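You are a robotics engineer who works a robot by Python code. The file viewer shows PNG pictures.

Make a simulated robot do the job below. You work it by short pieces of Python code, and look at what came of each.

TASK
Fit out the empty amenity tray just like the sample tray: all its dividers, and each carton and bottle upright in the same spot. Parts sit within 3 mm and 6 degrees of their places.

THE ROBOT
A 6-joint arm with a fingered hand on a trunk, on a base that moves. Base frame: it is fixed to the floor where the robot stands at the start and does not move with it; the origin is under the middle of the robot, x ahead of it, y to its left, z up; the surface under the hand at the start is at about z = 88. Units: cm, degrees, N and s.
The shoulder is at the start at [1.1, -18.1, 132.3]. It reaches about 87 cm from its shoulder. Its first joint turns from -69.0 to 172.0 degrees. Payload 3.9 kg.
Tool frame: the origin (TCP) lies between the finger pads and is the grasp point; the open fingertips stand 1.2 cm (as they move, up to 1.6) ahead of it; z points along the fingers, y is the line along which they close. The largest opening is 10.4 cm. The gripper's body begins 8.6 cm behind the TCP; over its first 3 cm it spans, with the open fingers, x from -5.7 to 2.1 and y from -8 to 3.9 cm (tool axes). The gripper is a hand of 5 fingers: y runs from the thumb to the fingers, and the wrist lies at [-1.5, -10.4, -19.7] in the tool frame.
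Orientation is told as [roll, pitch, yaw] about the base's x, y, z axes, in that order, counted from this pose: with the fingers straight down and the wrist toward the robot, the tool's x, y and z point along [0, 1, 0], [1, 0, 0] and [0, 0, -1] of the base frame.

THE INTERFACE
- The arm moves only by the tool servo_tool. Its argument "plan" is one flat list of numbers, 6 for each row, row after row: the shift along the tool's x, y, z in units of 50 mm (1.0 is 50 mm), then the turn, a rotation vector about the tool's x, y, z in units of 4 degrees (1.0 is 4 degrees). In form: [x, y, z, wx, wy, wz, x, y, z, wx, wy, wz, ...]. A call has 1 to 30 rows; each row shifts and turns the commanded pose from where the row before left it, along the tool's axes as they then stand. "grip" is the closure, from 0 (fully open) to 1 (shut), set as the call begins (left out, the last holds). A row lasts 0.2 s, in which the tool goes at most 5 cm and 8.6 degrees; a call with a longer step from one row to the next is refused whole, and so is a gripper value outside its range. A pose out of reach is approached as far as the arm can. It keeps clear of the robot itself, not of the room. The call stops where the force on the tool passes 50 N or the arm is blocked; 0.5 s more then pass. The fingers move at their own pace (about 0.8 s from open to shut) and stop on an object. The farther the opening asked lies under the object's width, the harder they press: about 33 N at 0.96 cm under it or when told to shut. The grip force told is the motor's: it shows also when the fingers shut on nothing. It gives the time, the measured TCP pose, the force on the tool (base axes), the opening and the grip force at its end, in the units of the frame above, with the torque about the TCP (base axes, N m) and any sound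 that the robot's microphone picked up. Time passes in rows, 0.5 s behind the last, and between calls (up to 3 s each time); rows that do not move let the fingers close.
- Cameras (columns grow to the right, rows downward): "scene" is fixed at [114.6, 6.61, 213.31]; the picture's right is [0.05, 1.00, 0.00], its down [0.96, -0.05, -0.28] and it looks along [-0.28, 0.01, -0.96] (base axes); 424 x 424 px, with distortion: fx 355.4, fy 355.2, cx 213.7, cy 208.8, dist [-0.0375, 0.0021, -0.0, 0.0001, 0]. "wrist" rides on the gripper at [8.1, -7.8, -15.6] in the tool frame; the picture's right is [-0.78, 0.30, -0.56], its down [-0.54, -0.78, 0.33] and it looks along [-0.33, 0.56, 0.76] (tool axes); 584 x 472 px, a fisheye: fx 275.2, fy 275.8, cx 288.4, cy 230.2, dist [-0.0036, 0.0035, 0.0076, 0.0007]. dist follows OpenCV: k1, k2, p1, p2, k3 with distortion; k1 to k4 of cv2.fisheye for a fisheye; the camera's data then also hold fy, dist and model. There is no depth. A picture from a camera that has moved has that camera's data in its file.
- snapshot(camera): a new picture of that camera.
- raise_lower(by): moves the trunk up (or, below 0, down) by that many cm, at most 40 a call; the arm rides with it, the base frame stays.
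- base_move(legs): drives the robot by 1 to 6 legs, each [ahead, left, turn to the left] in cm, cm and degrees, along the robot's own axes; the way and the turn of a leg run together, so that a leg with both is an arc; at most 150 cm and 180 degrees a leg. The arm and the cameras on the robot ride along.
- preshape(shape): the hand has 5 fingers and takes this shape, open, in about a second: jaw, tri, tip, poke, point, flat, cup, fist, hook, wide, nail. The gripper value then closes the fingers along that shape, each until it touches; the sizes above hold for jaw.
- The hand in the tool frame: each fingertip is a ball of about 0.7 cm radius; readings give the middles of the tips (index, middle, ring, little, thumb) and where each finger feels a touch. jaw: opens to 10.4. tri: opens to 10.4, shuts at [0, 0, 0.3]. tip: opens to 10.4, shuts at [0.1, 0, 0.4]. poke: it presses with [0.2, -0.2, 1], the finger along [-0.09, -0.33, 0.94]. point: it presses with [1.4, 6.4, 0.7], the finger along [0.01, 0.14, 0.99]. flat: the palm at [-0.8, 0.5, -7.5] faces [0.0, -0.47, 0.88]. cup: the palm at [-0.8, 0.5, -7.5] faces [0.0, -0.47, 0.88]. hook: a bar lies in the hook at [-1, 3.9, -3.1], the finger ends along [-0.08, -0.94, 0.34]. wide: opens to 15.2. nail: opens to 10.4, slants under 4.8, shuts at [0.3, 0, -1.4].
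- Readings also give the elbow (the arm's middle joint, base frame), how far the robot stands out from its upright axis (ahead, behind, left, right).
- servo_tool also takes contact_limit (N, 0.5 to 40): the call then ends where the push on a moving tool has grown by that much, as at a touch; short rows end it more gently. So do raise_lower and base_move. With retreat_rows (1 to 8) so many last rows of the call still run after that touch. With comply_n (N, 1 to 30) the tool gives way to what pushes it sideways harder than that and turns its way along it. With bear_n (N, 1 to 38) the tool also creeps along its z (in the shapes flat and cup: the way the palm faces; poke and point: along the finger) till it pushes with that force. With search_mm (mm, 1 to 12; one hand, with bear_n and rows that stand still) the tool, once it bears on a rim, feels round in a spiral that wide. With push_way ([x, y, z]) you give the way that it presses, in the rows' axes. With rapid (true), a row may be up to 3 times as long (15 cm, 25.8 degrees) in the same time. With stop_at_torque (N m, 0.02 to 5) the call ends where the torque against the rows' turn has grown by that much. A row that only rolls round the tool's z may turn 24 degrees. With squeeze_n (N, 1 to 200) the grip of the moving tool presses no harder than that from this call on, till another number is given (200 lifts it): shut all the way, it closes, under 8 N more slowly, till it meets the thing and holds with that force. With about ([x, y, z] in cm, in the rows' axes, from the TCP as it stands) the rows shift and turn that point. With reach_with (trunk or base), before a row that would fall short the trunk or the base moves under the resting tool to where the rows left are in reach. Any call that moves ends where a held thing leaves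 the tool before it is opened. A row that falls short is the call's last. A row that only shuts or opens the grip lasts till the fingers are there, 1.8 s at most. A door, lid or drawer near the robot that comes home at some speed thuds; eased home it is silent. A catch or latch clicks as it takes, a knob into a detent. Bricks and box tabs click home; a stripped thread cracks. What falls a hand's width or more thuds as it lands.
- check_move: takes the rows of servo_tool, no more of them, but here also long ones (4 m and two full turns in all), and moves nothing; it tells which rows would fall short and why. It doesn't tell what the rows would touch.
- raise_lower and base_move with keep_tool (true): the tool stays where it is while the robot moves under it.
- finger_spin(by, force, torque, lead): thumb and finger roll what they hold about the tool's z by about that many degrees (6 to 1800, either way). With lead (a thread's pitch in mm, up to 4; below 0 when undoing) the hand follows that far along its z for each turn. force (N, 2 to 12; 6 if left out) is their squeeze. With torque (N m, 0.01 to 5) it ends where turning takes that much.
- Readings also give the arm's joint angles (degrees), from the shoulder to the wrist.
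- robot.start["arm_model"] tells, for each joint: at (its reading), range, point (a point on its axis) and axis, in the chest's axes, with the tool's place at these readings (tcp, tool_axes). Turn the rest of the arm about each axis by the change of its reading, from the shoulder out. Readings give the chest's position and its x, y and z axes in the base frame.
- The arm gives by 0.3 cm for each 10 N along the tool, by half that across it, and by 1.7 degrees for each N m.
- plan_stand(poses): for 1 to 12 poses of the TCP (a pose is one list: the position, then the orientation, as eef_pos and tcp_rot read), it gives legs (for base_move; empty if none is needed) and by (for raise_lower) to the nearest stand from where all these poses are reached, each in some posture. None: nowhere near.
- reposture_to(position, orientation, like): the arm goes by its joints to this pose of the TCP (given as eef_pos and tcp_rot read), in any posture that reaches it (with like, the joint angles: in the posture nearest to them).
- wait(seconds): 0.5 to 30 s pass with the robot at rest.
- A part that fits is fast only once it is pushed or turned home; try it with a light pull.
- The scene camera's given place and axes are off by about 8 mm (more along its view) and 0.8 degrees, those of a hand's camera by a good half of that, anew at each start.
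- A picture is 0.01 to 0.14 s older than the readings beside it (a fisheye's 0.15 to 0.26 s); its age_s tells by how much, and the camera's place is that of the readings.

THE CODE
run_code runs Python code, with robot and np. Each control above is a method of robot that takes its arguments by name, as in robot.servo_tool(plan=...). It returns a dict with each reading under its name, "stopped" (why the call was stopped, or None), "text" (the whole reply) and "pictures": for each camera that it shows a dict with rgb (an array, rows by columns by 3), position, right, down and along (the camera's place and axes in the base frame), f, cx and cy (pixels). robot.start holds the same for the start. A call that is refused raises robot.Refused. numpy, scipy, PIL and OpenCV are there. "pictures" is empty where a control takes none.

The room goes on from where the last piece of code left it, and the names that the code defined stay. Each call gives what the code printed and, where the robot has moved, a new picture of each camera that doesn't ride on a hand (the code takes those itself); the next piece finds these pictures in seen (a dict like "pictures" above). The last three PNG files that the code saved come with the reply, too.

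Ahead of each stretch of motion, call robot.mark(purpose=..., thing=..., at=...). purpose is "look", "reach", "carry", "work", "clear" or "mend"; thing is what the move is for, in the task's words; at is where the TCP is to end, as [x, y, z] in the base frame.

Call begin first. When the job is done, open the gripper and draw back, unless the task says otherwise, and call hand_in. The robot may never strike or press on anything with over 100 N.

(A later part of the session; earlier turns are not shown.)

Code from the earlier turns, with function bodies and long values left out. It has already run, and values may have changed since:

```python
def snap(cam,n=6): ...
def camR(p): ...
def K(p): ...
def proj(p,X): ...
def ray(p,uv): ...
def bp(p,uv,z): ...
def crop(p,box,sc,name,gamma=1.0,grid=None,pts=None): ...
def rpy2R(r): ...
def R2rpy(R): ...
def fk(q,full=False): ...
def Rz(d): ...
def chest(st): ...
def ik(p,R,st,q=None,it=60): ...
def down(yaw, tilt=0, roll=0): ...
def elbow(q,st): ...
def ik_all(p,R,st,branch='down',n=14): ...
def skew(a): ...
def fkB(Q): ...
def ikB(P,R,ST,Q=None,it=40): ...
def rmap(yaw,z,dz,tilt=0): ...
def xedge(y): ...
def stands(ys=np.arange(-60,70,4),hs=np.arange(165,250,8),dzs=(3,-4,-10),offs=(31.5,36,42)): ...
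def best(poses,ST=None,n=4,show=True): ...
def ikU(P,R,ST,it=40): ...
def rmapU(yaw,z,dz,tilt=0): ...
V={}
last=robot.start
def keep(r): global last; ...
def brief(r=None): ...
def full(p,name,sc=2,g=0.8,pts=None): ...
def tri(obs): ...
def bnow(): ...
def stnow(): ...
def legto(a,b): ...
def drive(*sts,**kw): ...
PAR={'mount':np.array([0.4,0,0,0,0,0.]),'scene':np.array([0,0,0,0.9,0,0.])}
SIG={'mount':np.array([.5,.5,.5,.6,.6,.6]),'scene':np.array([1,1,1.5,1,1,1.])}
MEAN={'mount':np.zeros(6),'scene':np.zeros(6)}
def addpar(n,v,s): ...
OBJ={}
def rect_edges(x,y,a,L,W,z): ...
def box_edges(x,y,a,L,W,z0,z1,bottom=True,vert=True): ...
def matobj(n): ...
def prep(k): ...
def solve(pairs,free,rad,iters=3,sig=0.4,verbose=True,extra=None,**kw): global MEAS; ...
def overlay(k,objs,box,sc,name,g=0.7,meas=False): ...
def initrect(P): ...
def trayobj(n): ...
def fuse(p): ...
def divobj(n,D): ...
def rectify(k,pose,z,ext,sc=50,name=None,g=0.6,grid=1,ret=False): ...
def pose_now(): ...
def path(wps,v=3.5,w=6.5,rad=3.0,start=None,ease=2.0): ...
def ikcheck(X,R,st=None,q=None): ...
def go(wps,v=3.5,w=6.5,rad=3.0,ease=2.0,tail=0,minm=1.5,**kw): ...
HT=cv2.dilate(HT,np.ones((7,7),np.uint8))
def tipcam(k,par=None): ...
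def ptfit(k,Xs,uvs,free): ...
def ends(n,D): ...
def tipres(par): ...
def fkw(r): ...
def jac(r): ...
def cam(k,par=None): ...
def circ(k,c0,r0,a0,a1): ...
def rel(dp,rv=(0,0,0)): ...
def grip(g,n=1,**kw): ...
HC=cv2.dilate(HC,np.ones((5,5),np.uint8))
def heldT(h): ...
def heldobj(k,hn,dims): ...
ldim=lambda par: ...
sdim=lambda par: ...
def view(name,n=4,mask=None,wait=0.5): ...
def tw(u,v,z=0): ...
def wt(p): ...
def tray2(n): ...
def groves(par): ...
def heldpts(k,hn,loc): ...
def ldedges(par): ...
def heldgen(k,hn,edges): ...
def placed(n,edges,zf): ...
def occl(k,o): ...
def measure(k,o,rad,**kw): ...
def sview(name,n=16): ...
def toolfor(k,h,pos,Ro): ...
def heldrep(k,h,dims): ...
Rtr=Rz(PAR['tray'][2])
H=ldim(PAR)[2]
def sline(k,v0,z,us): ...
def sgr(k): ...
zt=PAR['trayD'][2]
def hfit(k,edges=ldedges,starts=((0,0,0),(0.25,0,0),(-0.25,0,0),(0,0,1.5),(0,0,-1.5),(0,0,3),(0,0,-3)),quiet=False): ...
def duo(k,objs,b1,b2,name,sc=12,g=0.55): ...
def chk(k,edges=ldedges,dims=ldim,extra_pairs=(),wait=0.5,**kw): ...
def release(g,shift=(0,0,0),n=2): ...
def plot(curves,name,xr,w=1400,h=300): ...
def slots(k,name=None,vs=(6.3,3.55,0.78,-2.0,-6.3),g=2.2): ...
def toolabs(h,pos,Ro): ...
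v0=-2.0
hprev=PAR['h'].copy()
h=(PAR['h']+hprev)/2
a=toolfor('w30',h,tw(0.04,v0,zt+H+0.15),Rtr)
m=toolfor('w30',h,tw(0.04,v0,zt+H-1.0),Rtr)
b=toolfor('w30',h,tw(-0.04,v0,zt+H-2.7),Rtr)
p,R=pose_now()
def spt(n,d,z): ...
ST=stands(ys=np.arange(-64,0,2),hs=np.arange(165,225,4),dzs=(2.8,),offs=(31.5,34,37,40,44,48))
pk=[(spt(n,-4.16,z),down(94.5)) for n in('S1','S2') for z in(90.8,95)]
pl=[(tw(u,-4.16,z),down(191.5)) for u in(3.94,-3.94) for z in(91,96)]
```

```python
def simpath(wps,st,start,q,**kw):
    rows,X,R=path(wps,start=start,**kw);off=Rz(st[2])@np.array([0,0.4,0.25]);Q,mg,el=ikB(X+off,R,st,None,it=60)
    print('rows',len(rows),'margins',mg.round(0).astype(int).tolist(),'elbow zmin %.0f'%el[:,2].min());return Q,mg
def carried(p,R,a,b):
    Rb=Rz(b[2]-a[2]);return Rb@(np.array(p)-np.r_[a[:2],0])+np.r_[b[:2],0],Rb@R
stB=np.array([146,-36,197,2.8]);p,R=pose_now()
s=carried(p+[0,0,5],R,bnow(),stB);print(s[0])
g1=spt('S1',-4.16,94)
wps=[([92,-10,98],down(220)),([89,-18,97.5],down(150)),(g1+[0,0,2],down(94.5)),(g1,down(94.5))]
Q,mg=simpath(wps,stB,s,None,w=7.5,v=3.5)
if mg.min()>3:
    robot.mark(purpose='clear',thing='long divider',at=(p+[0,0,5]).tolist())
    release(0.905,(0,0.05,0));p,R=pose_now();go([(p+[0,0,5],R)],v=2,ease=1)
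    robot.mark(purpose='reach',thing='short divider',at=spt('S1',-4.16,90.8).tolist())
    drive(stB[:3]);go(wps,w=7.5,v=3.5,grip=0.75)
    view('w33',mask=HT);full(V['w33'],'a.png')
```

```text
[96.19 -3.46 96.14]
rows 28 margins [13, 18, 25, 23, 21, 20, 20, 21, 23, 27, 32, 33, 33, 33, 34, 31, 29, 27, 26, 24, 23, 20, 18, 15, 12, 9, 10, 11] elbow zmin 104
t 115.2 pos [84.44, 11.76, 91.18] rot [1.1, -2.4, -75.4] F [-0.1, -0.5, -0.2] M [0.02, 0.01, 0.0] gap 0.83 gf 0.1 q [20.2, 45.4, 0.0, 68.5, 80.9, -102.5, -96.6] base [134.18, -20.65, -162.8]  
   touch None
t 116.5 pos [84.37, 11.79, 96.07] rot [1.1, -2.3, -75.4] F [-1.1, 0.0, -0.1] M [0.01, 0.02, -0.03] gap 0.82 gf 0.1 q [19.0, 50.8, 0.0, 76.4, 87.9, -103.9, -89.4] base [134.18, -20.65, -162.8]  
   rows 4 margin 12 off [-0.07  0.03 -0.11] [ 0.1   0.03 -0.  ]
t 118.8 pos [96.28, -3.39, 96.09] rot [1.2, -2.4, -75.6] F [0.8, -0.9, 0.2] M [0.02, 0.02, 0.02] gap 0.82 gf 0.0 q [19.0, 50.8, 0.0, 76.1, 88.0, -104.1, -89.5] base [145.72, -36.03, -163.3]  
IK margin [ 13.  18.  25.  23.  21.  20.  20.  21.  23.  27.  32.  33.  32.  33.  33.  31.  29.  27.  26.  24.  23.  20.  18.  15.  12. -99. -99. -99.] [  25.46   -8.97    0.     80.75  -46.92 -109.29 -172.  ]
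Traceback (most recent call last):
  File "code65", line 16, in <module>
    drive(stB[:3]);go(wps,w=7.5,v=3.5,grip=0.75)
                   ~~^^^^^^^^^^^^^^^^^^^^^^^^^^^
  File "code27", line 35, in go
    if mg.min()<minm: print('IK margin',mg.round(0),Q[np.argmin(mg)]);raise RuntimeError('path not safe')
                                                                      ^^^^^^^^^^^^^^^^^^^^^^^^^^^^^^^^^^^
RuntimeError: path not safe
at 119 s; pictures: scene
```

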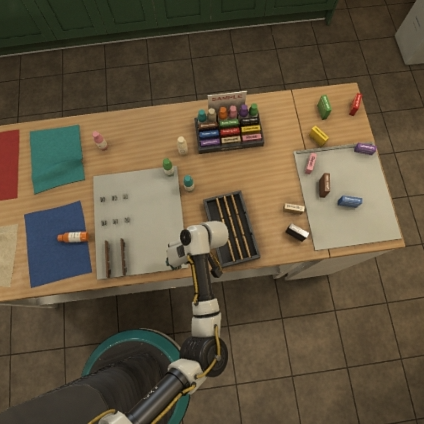

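```python
def ikcheck(X,R,st=None,q=None):
    st=stnow() if st is None else st;off=Rz(st[2])@np.array([0,0.4,0.25]);q=np.array(last['joint angles']) if q is None else q
    Q=[];M=[];E=[]
    for x,r in zip(X,R):
        a,m,e=ikB(x+off,r,st,q,it=12);q=a[0];Q.append(q);M.append(m[0]);E.append(e[0])
    return np.array(Q),np.array(M),np.array(E)
go(wps,w=7.5,v=3.5,grip=0.75)
view('w33',mask=HT);full(V['w33'],'a.png')
```

```text
t 124.8 pos [87.93, -24.91, 94.01] rot [-0.1, 0.1, 94.4] F [0.1, 0.5, 0.3] M [0.01, -0.02, 0.03] gap 2.36 gf 0.1 q [36.1, -7.4, 0.0, 59.4, -42.7, -104.0, 99.4] base [145.71, -36.02, -163.3]  
   rows 28 margin 9 off [-0.02 -0.    0.01] [-0.09 -0.11 -0.1 ]
at 125 s; pictures: scene, a.png
```

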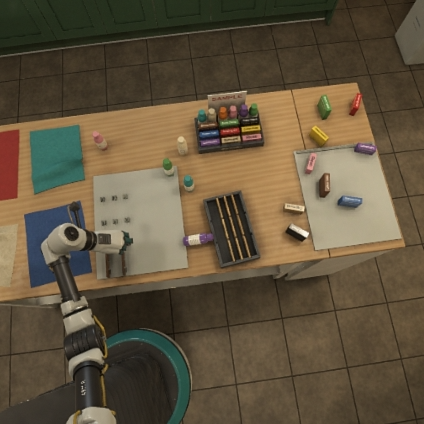

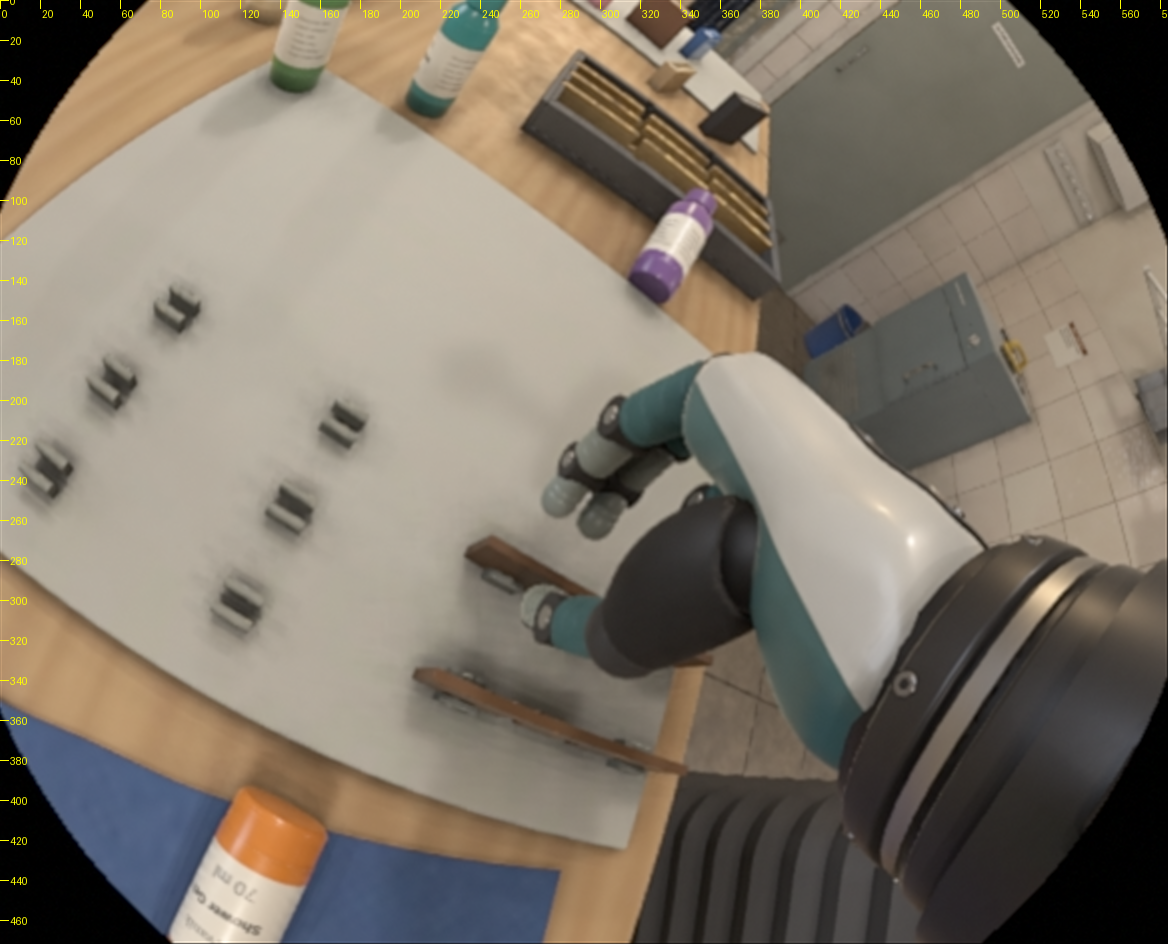

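```python
addpar('sslot',[-3.55,-0.78,2.0,0.65,1.3],[.15,.15,.15,.1,.15])
def sdedges(par):
    L,T,H=sdim(par);E,N=box_edges(0,0,0,L,T,-H,0);s=par['sslot'];w,d=s[3:];E2=[];N2=[]
    for u in s[:3]:
        for y in(1,-1):
            ny=np.array([0,y,0.])
            for e in(1,-1):
                x=u+e*w/2;E2.append([[x,y*T/2,-H],[x,y*T/2,-H+d]]);N2.append([ny,ny])
            E2.append([[u-w/2,y*T/2,-H+d],[u+w/2,y*T/2,-H+d]]);N2.append([ny,ny])
    return np.r_[E,E2],np.r_[N,N2]
def placed180(n,edges,zf):
    def f(par):
        E,N=edges(par);x,y,a=par[n][:3];return E@Rz(a+180).T+[x,y,zf(par)],N@Rz(a+180).T
    return f
for n in('S1','S2'): OBJ[n]=placed180(n,sdedges,lambda par:par['SD'][3])
SIG['v_w33'][:]=[.3,.3,.3,.1,.1,.3]
res=solve([('w33',o) for o in ['S1','S2','tray']],['v_w33'],2.5,iters=3,step=3,endm=1.5,verbose=2)
SV=['w13','w14','w16','w22','w23','w28','w29','w33']
for k in SV: SIG['v_'+k][:]=[.06,.06,.06,.08,.08,.1]
prs=[('w13',o) for o in('L1','L2','S1','S2')]+[('w22',o) for o in('L1','L2','S1','S2')]+[('w28',o) for o in('L1','S1','S2')]+[('w33',o) for o in('S1','S2','tray')]+[(k,'tray') for k in('w14','w16','w23','w29','w28','w22')]+[('w0',o) for o in('L1','L2','S1','S2','tray')]
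res=solve(prs,['mount','tray','trayD','trayI','L1','L2','S1','S2','LD','SD','sslot','v_w0']+['v_'+k for k in SV],1.3,iters=2,step=3,endm=1.5,verbose=2,extra=tipres)
overlay('w33',['S1','S2'],(190,250,370,400),6,'a.png')
overlay('w28',['S1','S2'],(0,60,200,220),6,'b.png')
```

```text
n 424 mad px 0.32
  v_w33 [-0.09 -0.21 -0.06  0.17  0.12  0.12] +- [0.02 0.01 0.04 0.05 0.07 0.04]
n 4286 mad px 0.14
  mount [ 0.23  0.08 -0.41 -0.2   0.19  0.38] +- [0.03 0.03 0.06 0.07 0.07 0.07]
  tray [84.01 13.73 11.58] +- [0.04 0.04 0.09]
  trayD [25.12 14.17 91.52] +- [0.04 0.02 0.06]
  trayI [23.13 12.2   0.5 ] +- [0.04 0.02 0.1 ]
  L1 [ 74.14 -23.96   4.61] +- [0.04 0.03 0.08]
  L2 [ 74.49 -28.15   4.58] +- [0.04 0.03 0.08]
  S1 [ 92.17 -24.4    4.64] +- [0.05 0.03 0.09]
  S2 [ 92.62 -29.93   4.59] +- [0.05 0.03 0.08]
  LD [23.66  0.52 88.87 91.31] +- [0.06 0.   0.07 0.06]
  SD [12.71  0.48 88.86 91.34] +- [0.05 0.   0.07 0.06]
  sslot [-3.6  -0.76  2.04  0.71  1.27] +- [0.03 0.03 0.03 0.03 0.03]
  v_w0 [-0.02 -0.02 -0.01 -0.05  0.02 -0.04] +- [0.05 0.04 0.04 0.07 0.07 0.05]
  v_w13 [ 0.02  0.07  0.01 -0.06 -0.08  0.06] +- [0.03 0.03 0.03 0.07 0.06 0.05]
  v_w14 [ 0.06  0.04  0.05 -0.01  0.   -0.01] +- [0.03 0.03 0.03 0.07 0.06 0.06]
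  v_w16 [-0.02 -0.05 -0.02 -0.    0.   -0.02] +- [0.03 0.03 0.03 0.07 0.06 0.06]
  v_w22 [-0.02  0.    0.03  0.09  0.06  0.03] +- [0.03 0.03 0.03 0.07 0.06 0.05]
  v_w23 [-0.02 -0.01  0.01 -0.04 -0.01 -0.04] +- [0.03 0.03 0.03 0.07 0.06 0.06]
  v_w28 [ 0.02 -0.01 -0.04  0.04  0.03 -0.  ] +- [0.03 0.03 0.04 0.07 0.07 0.06]
  v_w29 [ 0.   -0.01 -0.02 -0.03 -0.03  0.09] +- [0.03 0.03 0.03 0.07 0.06 0.06]
  v_w33 [-0.01 -0.02 -0.01 -0.01  0.03 -0.01] +- [0.05 0.05 0.04 0.06 0.07 0.06]
at 125 s; pictures: a.png, b.png
```

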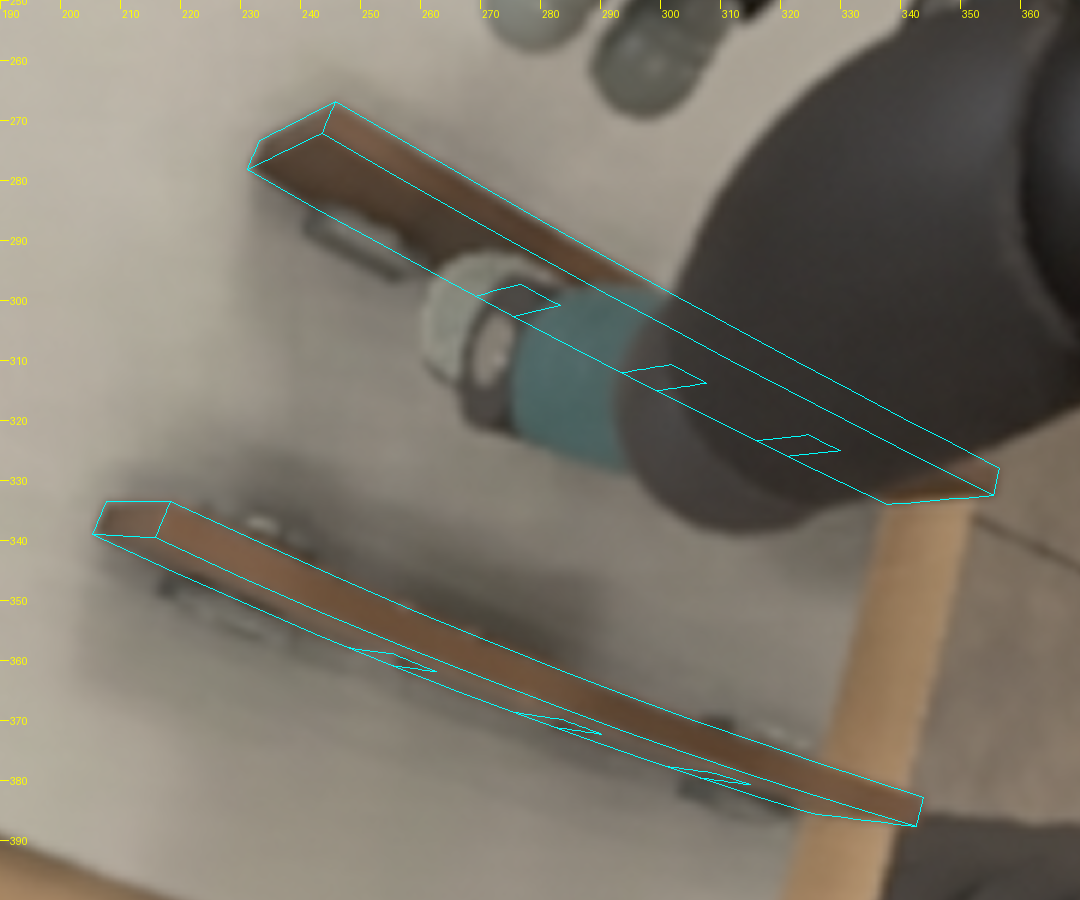

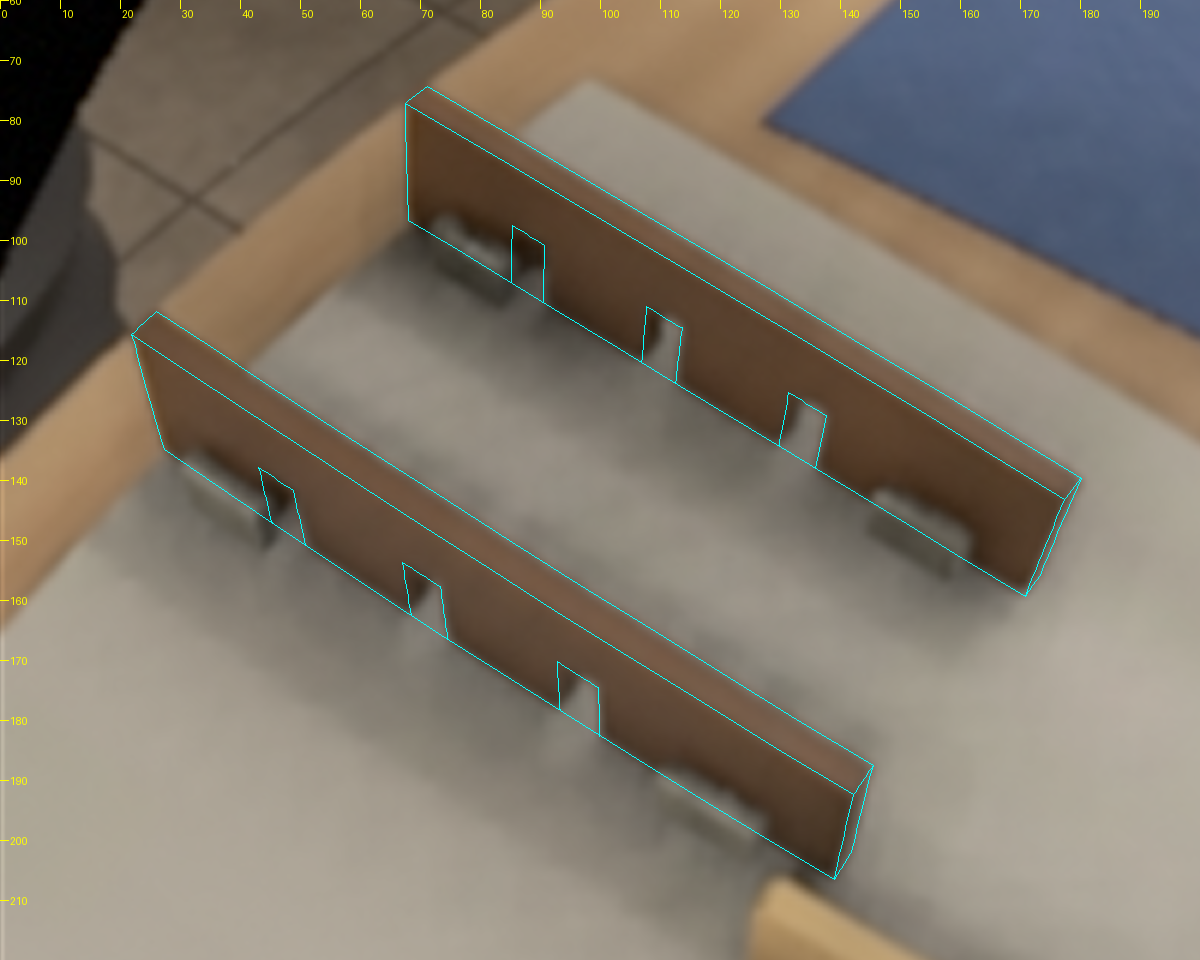

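```python
zt=PAR['trayD'][2];Rtr=Rz(PAR['tray'][2]);L,T,H=ldim(PAR);Ls,Ts,Hs=sdim(PAR);GX=4.16
def intray(edges,u,v,a,dz=-0.0):
    def f(par):
        E,N=edges(par);x,y,t=par['tray'];return (E@Rz(a).T+[u,v,0])@Rz(t).T+[x,y,par['trayD'][2]+dz],N@Rz(a+t).T
    return f
for n,v in zip(('D1','D2','D3'),(3.55,0.77,-2.0)): OBJ[n]=intray(ldedges,-0.04,v,0)
def sdg(par): E,N=sdedges(par);return E-[GX,0,0],N
def heldrep(k,h,dims,gx=0):
    t,Rl=heldT(h);c=cam(k);L,T,H=dims;Rw=c['R']@Rl;P=(np.array([[L/2,0,-H],[-L/2,0,-H],[L/2,0,0],[-L/2,0,0]])-[gx,0,0])@Rw.T+c['tcp']+c['R']@t
    P=np.array([wt(p) for p in P]);P[:,2]-=PAR['trayD'][2];print('  bottom +end',P[0],' -end',P[1],' top +end',P[2],' -end',P[3]);return P
def chk(k,edges=ldedges,dims=ldim,gx=0,extra_pairs=(),wait=0.5,**kw):
    view(k,mask=HC,wait=wait);hfit(k,edges,**kw);V[k]['occ']=occl(k,'h'+k)
    SIG['v_'+k][:]=[.15,.15,.1,.1,.1,.3]
    res=solve([(k,'tray')]+[(k,o) for o in extra_pairs],['v_'+k],2,iters=3,step=3,endm=1.5,verbose=False);r=res[k,'tray'];print('  view',PAR['v_'+k],len(r),'mad %.2f'%np.median(np.abs(r)),'F',last.get('mean force'));return heldrep(k,PAR['h'],dims(PAR),gx)
go([toolfor('w33',np.array([0,-0.08,-0.5,0,0,0]),spt('S1',-GX,PAR['SD'][3]),Rz(PAR['S1'][2]+180))],v=1.5)
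grip(1.0,squeeze_n=12)
view('w34',mask=HC);MEAN['h'][:]=[0,-0.1,-0.5,1,0,0];PAR['h']=MEAN['h'].copy();SIG['h'][:]=[.2,.15,.1,3,0.5,5]
hfit('w34',sdg);overlay('w34',['hw34','S2'],(220,220,400,400),6,'a.png')
```

```text
t 126.6 pos [88.2, -24.66, 90.98] rot [-0.2, 0.1, 94.5] F [-0.1, -0.3, 0.3] M [0.03, 0.01, -0.01] gap 2.36 gf 0.1 q [35.0, -7.0, 0.0, 55.5, -41.8, -100.1, 102.5] base [145.71, -36.02, -163.3]  
   rows 5 margin 11 off [ 0.17 -0.02  0.13] [-0.09 -0.17 -0.15]
t 127.9 pos [88.19, -24.64, 90.95] rot [-0.2, 0.0, 94.5] F [0.0, -0.6, -0.1] M [0.0, 0.01, -0.02] gap 0.01 gf 12.3 q [35.0, -7.0, 0.0, 55.4, -41.7, -100.1, 102.6] base [145.71, -36.02, -163.3]  
   tips [[0.95, 0.66, 0.49], [-0.84, 0.85, 0.3], [-2.56, -0.71, -5.67], [-3.7, -0.79, -6.36], [-0.05, -0.91, 0.33]] ['touch: [[0.92, 0.23, 0.34], [-0.98, 0.22, 0.25], -, -, [-0.03, -0.26, 0.41]]']
w34 h [ 0.03  0.04 -0.48  2.85  0.09 -0.55] n 63 mad 0.12 [572, 572, 330, 424, 572, 427, 572]
at 128 s; pictures: scene, a.png
```

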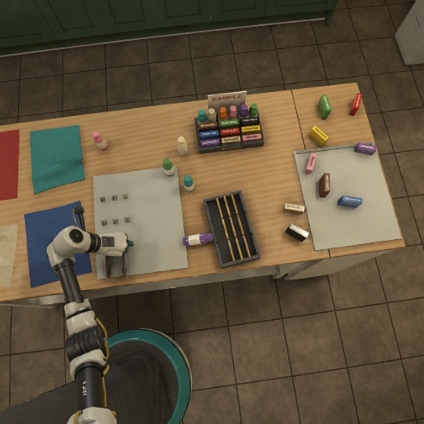

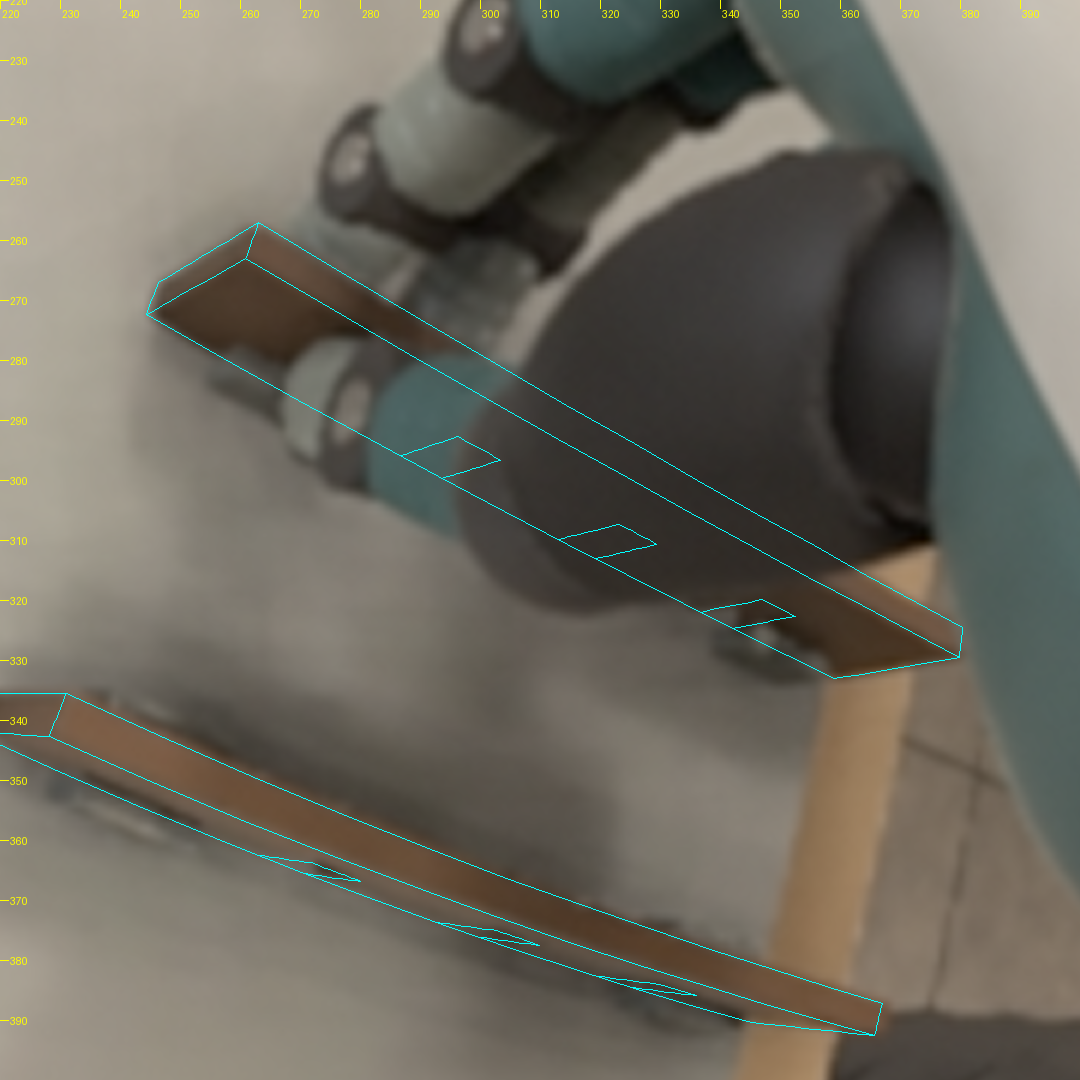

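```python
u0=-3.96;Rs=Rz(PAR['tray'][2]-90);hexp=np.array([0.03,-0.05,-0.5,2.5,0.5,-1.5])
p,R=pose_now();tg,Rt=toolabs(hexp,tw(u0,-GX,zt+Hs+1.0),Rs)
robot.mark(purpose='carry',thing='short divider',at=tw(u0,-GX,91.0).tolist())
go([(p+[0,0,1.6],R)],v=0.7,ease=1)
go([(p+[0,0.8,5],R),([85,-8,97],down(143)),(tg+[0.5,-1.5,2.2],Rt),(tg,Rt)],v=3.2,w=7,rad=4)
MEAN['h'][:]=hexp;PAR['h']=MEAN['h'].copy();SIG['h'][:]=[.2,.15,.08,3,1.0,6]
WIDE=tuple((0,0,a) for a in(0,-2,2,-4,4,-6,6))
P=chk('w35',sdg,sdim,GX,('D1','D2','D3'),starts=WIDE);print(last['fingertips'])
overlay('w35',['tray','grv','hw35','D1','D2','D3'],(170,190,420,440),5,'a.png',0.55)
sview('s35');overlay('s35',['tray','hw35'],(195,175,285,280),10,'b.png',0.6)
```

```text
t 129.7 pos [88.05, -24.64, 92.38] rot [-0.2, 0.1, 94.5] F [0.1, -0.6, 0.2] M [0.02, -0.03, 0.02] gap 0.01 gf 11.7 q [35.3, -7.1, 0.0, 57.7, -42.1, -102.0, 100.9] base [145.71, -36.02, -163.3]  
   rows 4 margin 12 off [-0.03  0.01 -0.18] [ 0.02 -0.09 -0.05]
t 133.8 pos [80.84, 8.8, 94.59] rot [-0.6, -2.8, -169.7] F [0.2, -0.4, -0.6] M [0.02, -0.01, -0.01] gap 0.01 gf 11.9 q [23.2, 48.0, 0.0, 61.7, 53.4, -54.6, -17.5] base [145.71, -36.02, -163.3]  
   rows 18 margin 9 off [-0.05 -0.08  0.08] [0.08 0.31 0.2 ]
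w35 h [ 0.04  0.02 -0.5   3.81  0.42 -2.94] n 58 mad 0.08 [532, 526, 309, 535, 310, 258, 270]
  view [ 0.12  0.06  0.06  0.06 -0.03  0.04] 285 mad 0.32 F [0.12, -0.02, -0.28]
  bottom +end [-3.91 -6.4   1.18]  -end [-4.25  6.31  1.25]  top +end [-3.97 -6.41  3.66]  -end [-4.3   6.29  3.73]
[[0.95, 0.66, 0.49], [-0.85, 0.8, 0.32], [-2.52, -0.42, -6.47], [-3.66, -0.63, -7.07], [-0.02, -0.76, 0.26]]
at 134 s; pictures: scene, a.png, b.png
```

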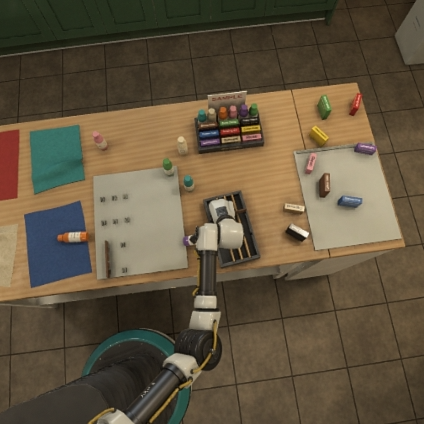

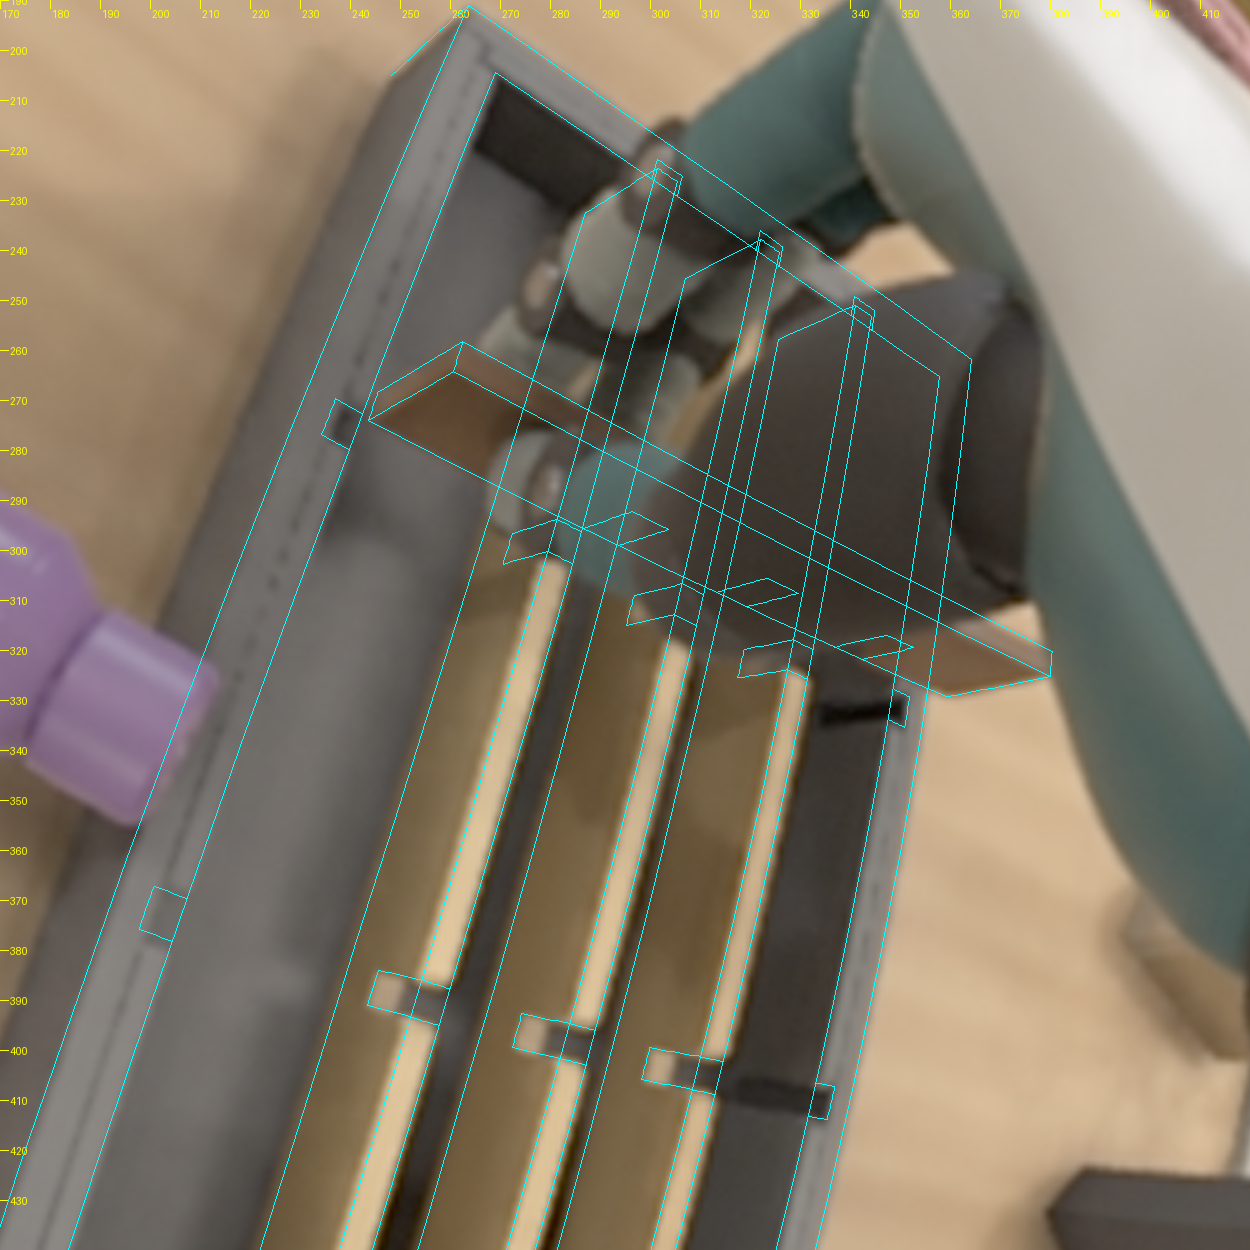

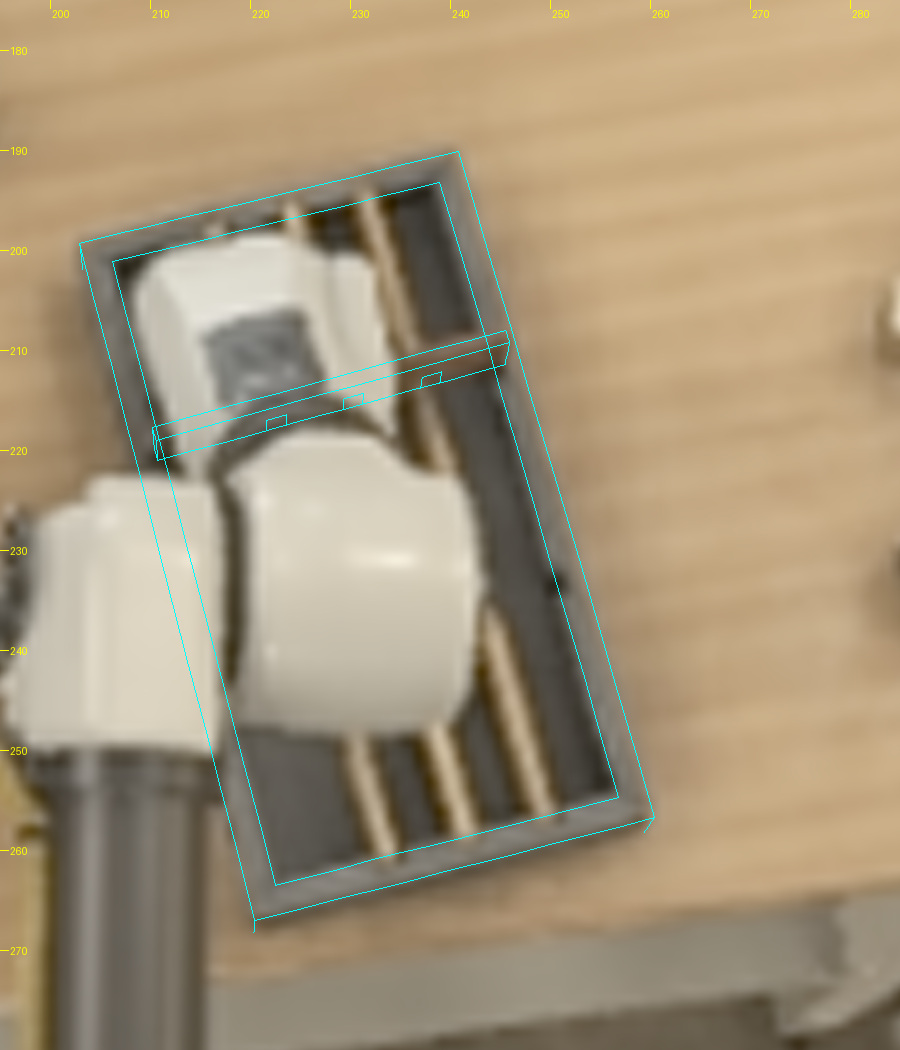

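```python
solve([('w35','tray'),('w35','grv')],['v_w35'],1.5,iters=3,step=2,endm=1.2,verbose=2);heldrep('w35',PAR['h'],sdim(PAR),GX)
hp=PAR['h'].copy()
go([toolfor('w35',hp,tw(u0,-GX,zt+Hs+0.35),Rs)],v=0.5,w=1.2,ease=1)
P=chk('w36',sdg,sdim,GX,('grv',),starts=((0,0,0),(0,0,1.5),(0,0,-1.5)))
duo('w36',['tray','grv','hw36'],(225,245,285,310),(330,295,390,360),'a.png')
```

```text
n 455 mad px 0.14
  v_w35 [ 0.12  0.05  0.04  0.07 -0.   -0.04] +- [0.03 0.01 0.02 0.08 0.08 0.04]
  bottom +end [-3.92 -6.41  1.16]  -end [-4.24  6.3   1.24]  top +end [-3.98 -6.43  3.64]  -end [-4.29  6.28  3.72]
t 135.4 pos [80.94, 8.93, 93.76] rot [-0.1, -4.1, -171.4] F [0.6, 0.8, -0.1] M [-0.01, 0.02, 0.03] gap 0.01 gf 11.7 q [21.5, 47.9, 0.0, 61.8, 53.8, -51.6, -16.1] base [145.71, -36.02, -163.3]  
   rows 3 margin 32 off [ 0.11  0.08 -0.05] [-0.2   0.24 -0.07]
w36 h [ 0.02  0.01 -0.52  3.44 -0.31 -1.54] n 61 mad 0.11 [532, 532, 312]
  view [ 0.08 -0.06  0.05 -0.02  0.01 -0.05] 288 mad 0.12 F [-0.17, 0.08, 0.09]
  bottom +end [-4.   -6.32  0.34]  -end [-3.67  6.39  0.45]  top +end [-3.98 -6.34  2.82]  -end [-3.65  6.37  2.93]
at 136 s; pictures: scene, a.png
```

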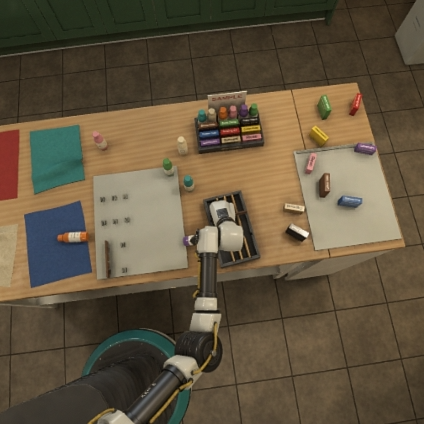

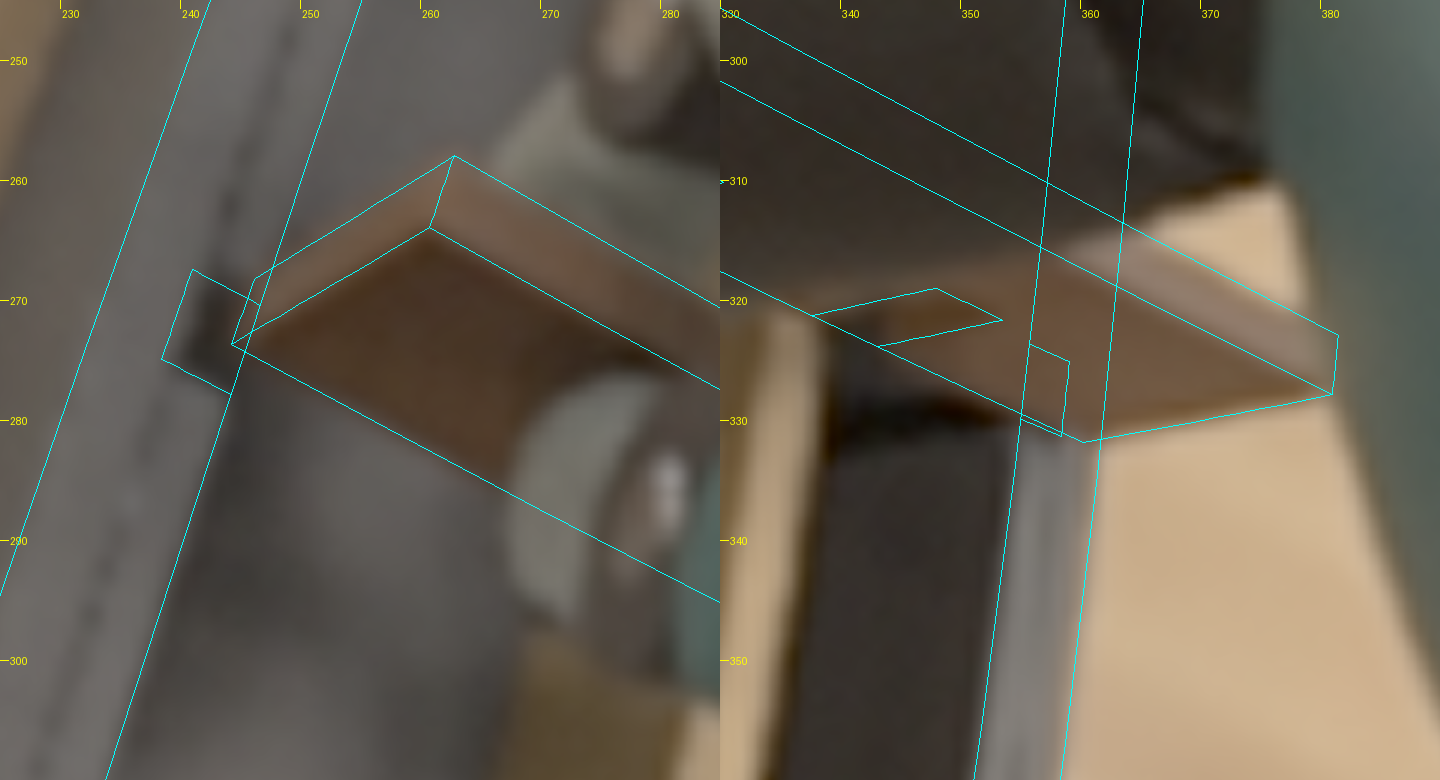

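```python
hp=PAR['h'].copy()
go([toolfor('w36',hp,tw(u0,-GX,zt+Hs+0.22),Rs)],v=0.5,w=1.2,ease=1)
P=chk('w37',sdg,sdim,GX,('grv',),starts=((0,0,0),(0,0,1.5),(0,0,-1.5)))
duo('w37',['tray','grv','hw37'],(225,245,285,310),(330,295,390,360),'a.png')
def aligned(P,i,t,tol=0.085): return max(abs(P[0,i]-t),abs(P[1,i]-t))<tol
if aligned(P,0,u0):
    robot.mark(purpose='work',thing='short divider',at=tw(u0,-GX,90.9).tolist())
    hp=PAR['h'].copy()
    go([toolfor('w37',hp,tw(u0,-GX,zt+Hs+0.1),Rs),toolfor('w37',hp,tw(u0,-GX,zt+Hs-2.7),Rs)],v=0.3,w=0.8,ease=0.5,rad=0.05,contact_limit=6)
    P=chk('w38',sdg,sdim,GX,starts=((0,0,0),(0,0,1.5),(0,0,-1.5)));overlay('w38',['tray','hw38'],(200,210,420,420),5,'b.png',0.55)
```

```text
t 137.4 pos [80.89, 8.85, 93.74] rot [0.0, -3.5, -170.0] F [-0.4, -0.3, 0.3] M [-0.01, -0.01, 0.01] gap 0.01 gf 11.9 q [22.8, 47.8, 0.0, 60.3, 54.9, -52.7, -18.7] base [145.71, -36.02, -163.3]  
   rows 3 margin 32 off [ 0.03 -0.09  0.08] [ 0.32  0.14 -0.11]
w37 h [ 0.03 -0.02 -0.49  2.26  0.9  -3.95] n 55 mad 0.09 [478, 310, 479]
  view [ 0.13  0.01  0.04  0.01 -0.02 -0.06] 291 mad 0.13 F [-0.23, 0.15, 0.3]
  bottom +end [-3.82 -6.38  0.34]  -end [-4.33  6.32  0.18]  top +end [-3.77 -6.35  2.82]  -end [-4.28  6.35  2.66]
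at 138 s; pictures: scene, a.png
```

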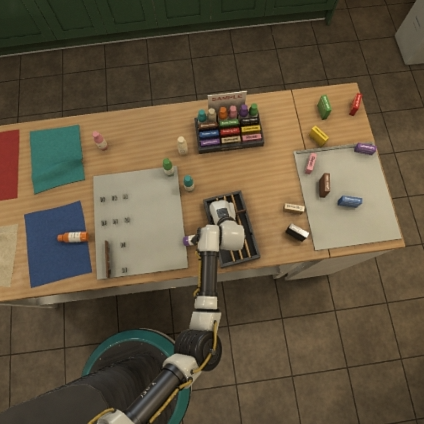

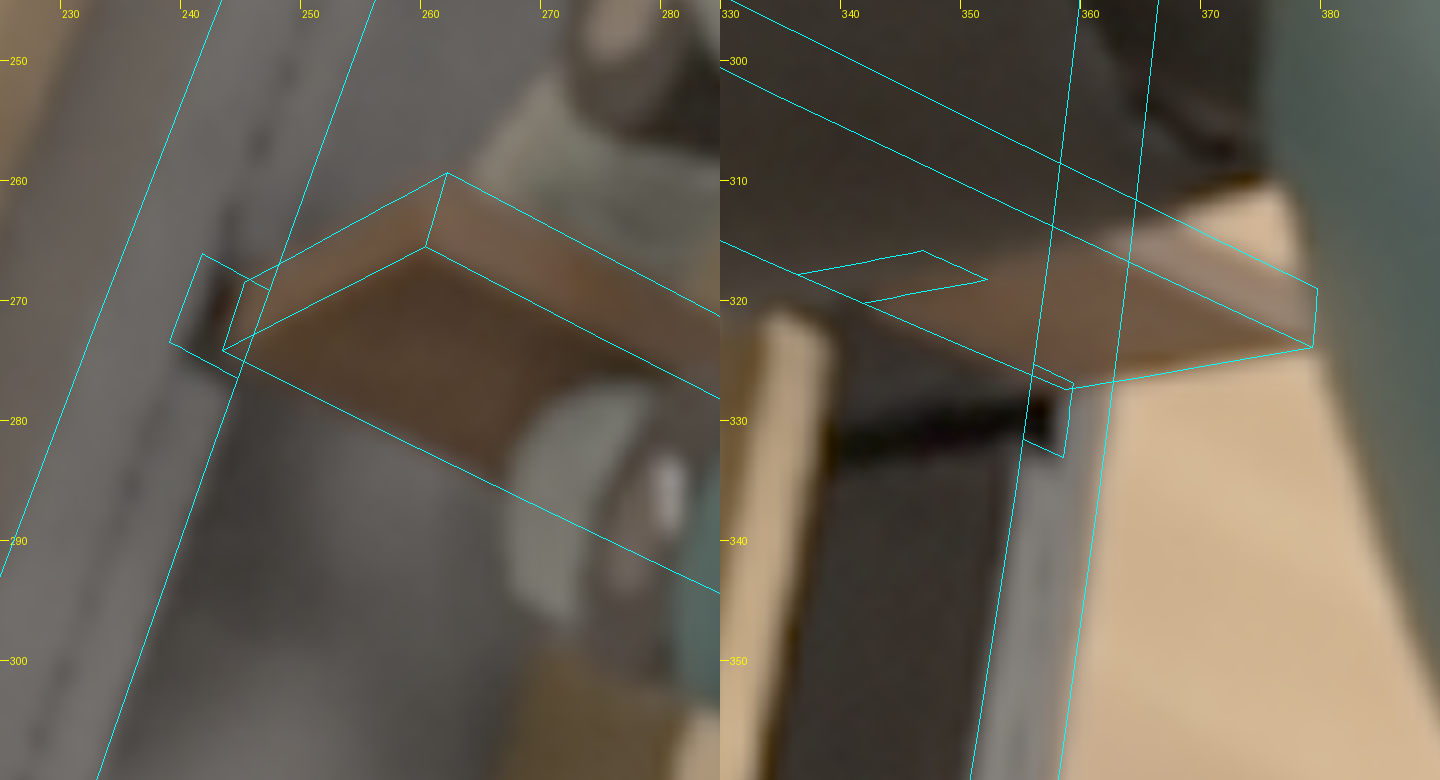

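```python
for i in range(10):
    k='t%d'%i;view(k,mask=HC,wait=0.5,n=2);hfit(k,sdg,starts=((0,0,0),(0,0,1.5),(0,0,-1.5)),quiet=True);print(last['clock'],PAR['h'],last['fingertips'][0],last['fingertips'][1],last['fingertips'][4],last['grasp_force'],last['mean force'])
```

```text
138.4 [ 0.03 -0.03 -0.49  2.15  0.88 -3.95] [1.0, 0.65, 0.4] [-0.91, 0.84, 0.3] [-0.02, -0.76, 0.26] 12.6 [0.05, -0.36, 0.0]
138.9 [ 0.03 -0.03 -0.5   2.04  0.86 -3.94] [1.0, 0.65, 0.4] [-0.91, 0.84, 0.3] [-0.02, -0.76, 0.26] 11.8 [-0.1, -0.16, 0.22]
139.4 [ 0.03 -0.02 -0.49  2.3   0.85 -3.94] [1.0, 0.65, 0.4] [-0.91, 0.84, 0.3] [-0.02, -0.76, 0.26] 11.9 [0.06, 0.08, -0.38]
140.0 [ 0.02 -0.03 -0.5   2.16  0.9  -3.96] [1.0, 0.65, 0.4] [-0.91, 0.84, 0.3] [-0.02, -0.76, 0.26] 11.6 [-0.19, 0.03, 0.21]
140.5 [ 0.03 -0.03 -0.49  2.29  0.89 -3.96] [1.0, 0.65, 0.4] [-0.91, 0.84, 0.3] [-0.02, -0.76, 0.26] 11.7 [-0.19, -0.63, -0.09]
141.0 [ 0.03 -0.03 -0.49  2.16  0.88 -3.95] [1.0, 0.65, 0.4] [-0.91, 0.84, 0.3] [-0.02, -0.76, 0.26] 12.1 [0.43, 0.23, -0.18]
141.5 [ 0.03 -0.03 -0.5   2.3   0.92 -3.95] [1.0, 0.61, 0.37] [-0.91, 0.84, 0.3] [-0.02, -0.76, 0.26] 11.9 [-0.39, 0.23, -0.14]
142.0 [ 0.   -0.02 -0.51  2.6  -0.11 -2.41] [0.67, 0.58, 0.49] [-0.86, 0.81, 0.28] [-0.17, -0.78, 0.26] 12.3 [-0.08, -0.28, -0.27]
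142.5 [ 0.01 -0.02 -0.51  2.56 -0.11 -2.41] [0.67, 0.58, 0.49] [-0.86, 0.81, 0.28] [-0.17, -0.78, 0.26] 12.0 [-0.34, 0.28, -0.31]
143.0 [ 0.   -0.02 -0.51  2.56 -0.11 -2.41] [0.67, 0.58, 0.49] [-0.86, 0.81, 0.28] [-0.17, -0.78, 0.26] 11.8 [-0.11, 0.02, -0.52]
at 143 s; pictures: scene
```

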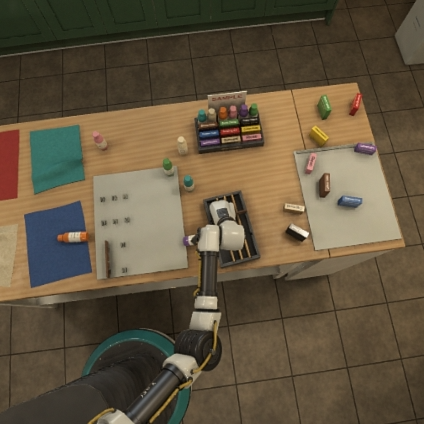

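```python
PAR['v_t9'][:]=PAR['v_w37'];hp=PAR['h'].copy();heldrep('t9',hp,sdim(PAR),GX)
robot.mark(purpose='work',thing='short divider',at=tw(u0,-GX,90.9).tolist())
go([toolfor('t9',hp,tw(u0,-GX,zt+Hs+0.12),Rs),toolfor('t9',hp,tw(u0,-GX,zt+Hs-2.7),Rs)],v=0.35,w=0.8,ease=0.5,rad=0.05,contact_limit=6)
P=chk('w38',sdg,sdim,GX,starts=((0,0,0),(0,0,1.5),(0,0,-1.5)));overlay('w38',['tray','hw38'],(200,210,420,420),5,'b.png',0.55)
```

```text
bottom +end [-3.88 -6.32  0.31]  -end [-4.04  6.38  0.35]  top +end [-3.84 -6.33  2.8 ]  -end [-4.    6.38  2.83]
t 145.4 pos [80.84, 8.88, 92.25] rot [0.4, -2.7, -170.6] F [2.0, -0.1, 1.7] M [0.05, 0.01, -0.02] gap 0.01 gf 12.1 q [25.1, 45.7, 0.0, 56.0, 53.7, -52.1, -20.9] base [145.71, -36.02, -163.3] STOP stopped in row 9: the force on the tool changed by as much as was asked; the commanded pose now lies on the row's line, as far along as the tool got
   rows 11 margin 31 off [0.05 0.03 1.49] [-0.25  0.09  0.18]
w38 h [ 0.15 -0.2  -0.48 -0.01  0.8  -1.94] n 41 mad 0.21 [205, 231, 173]
  view [ 0.15 -0.07  0.02  0.   -0.02 -0.07] 292 mad 0.14 F [1.59, -0.43, 1.75]
  bottom +end [-3.9  -6.61 -1.32]  -end [-3.84  6.09 -1.54]  top +end [-3.78 -6.57  1.16]  -end [-3.72  6.14  0.94]
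at 146 s; pictures: scene, b.png
```

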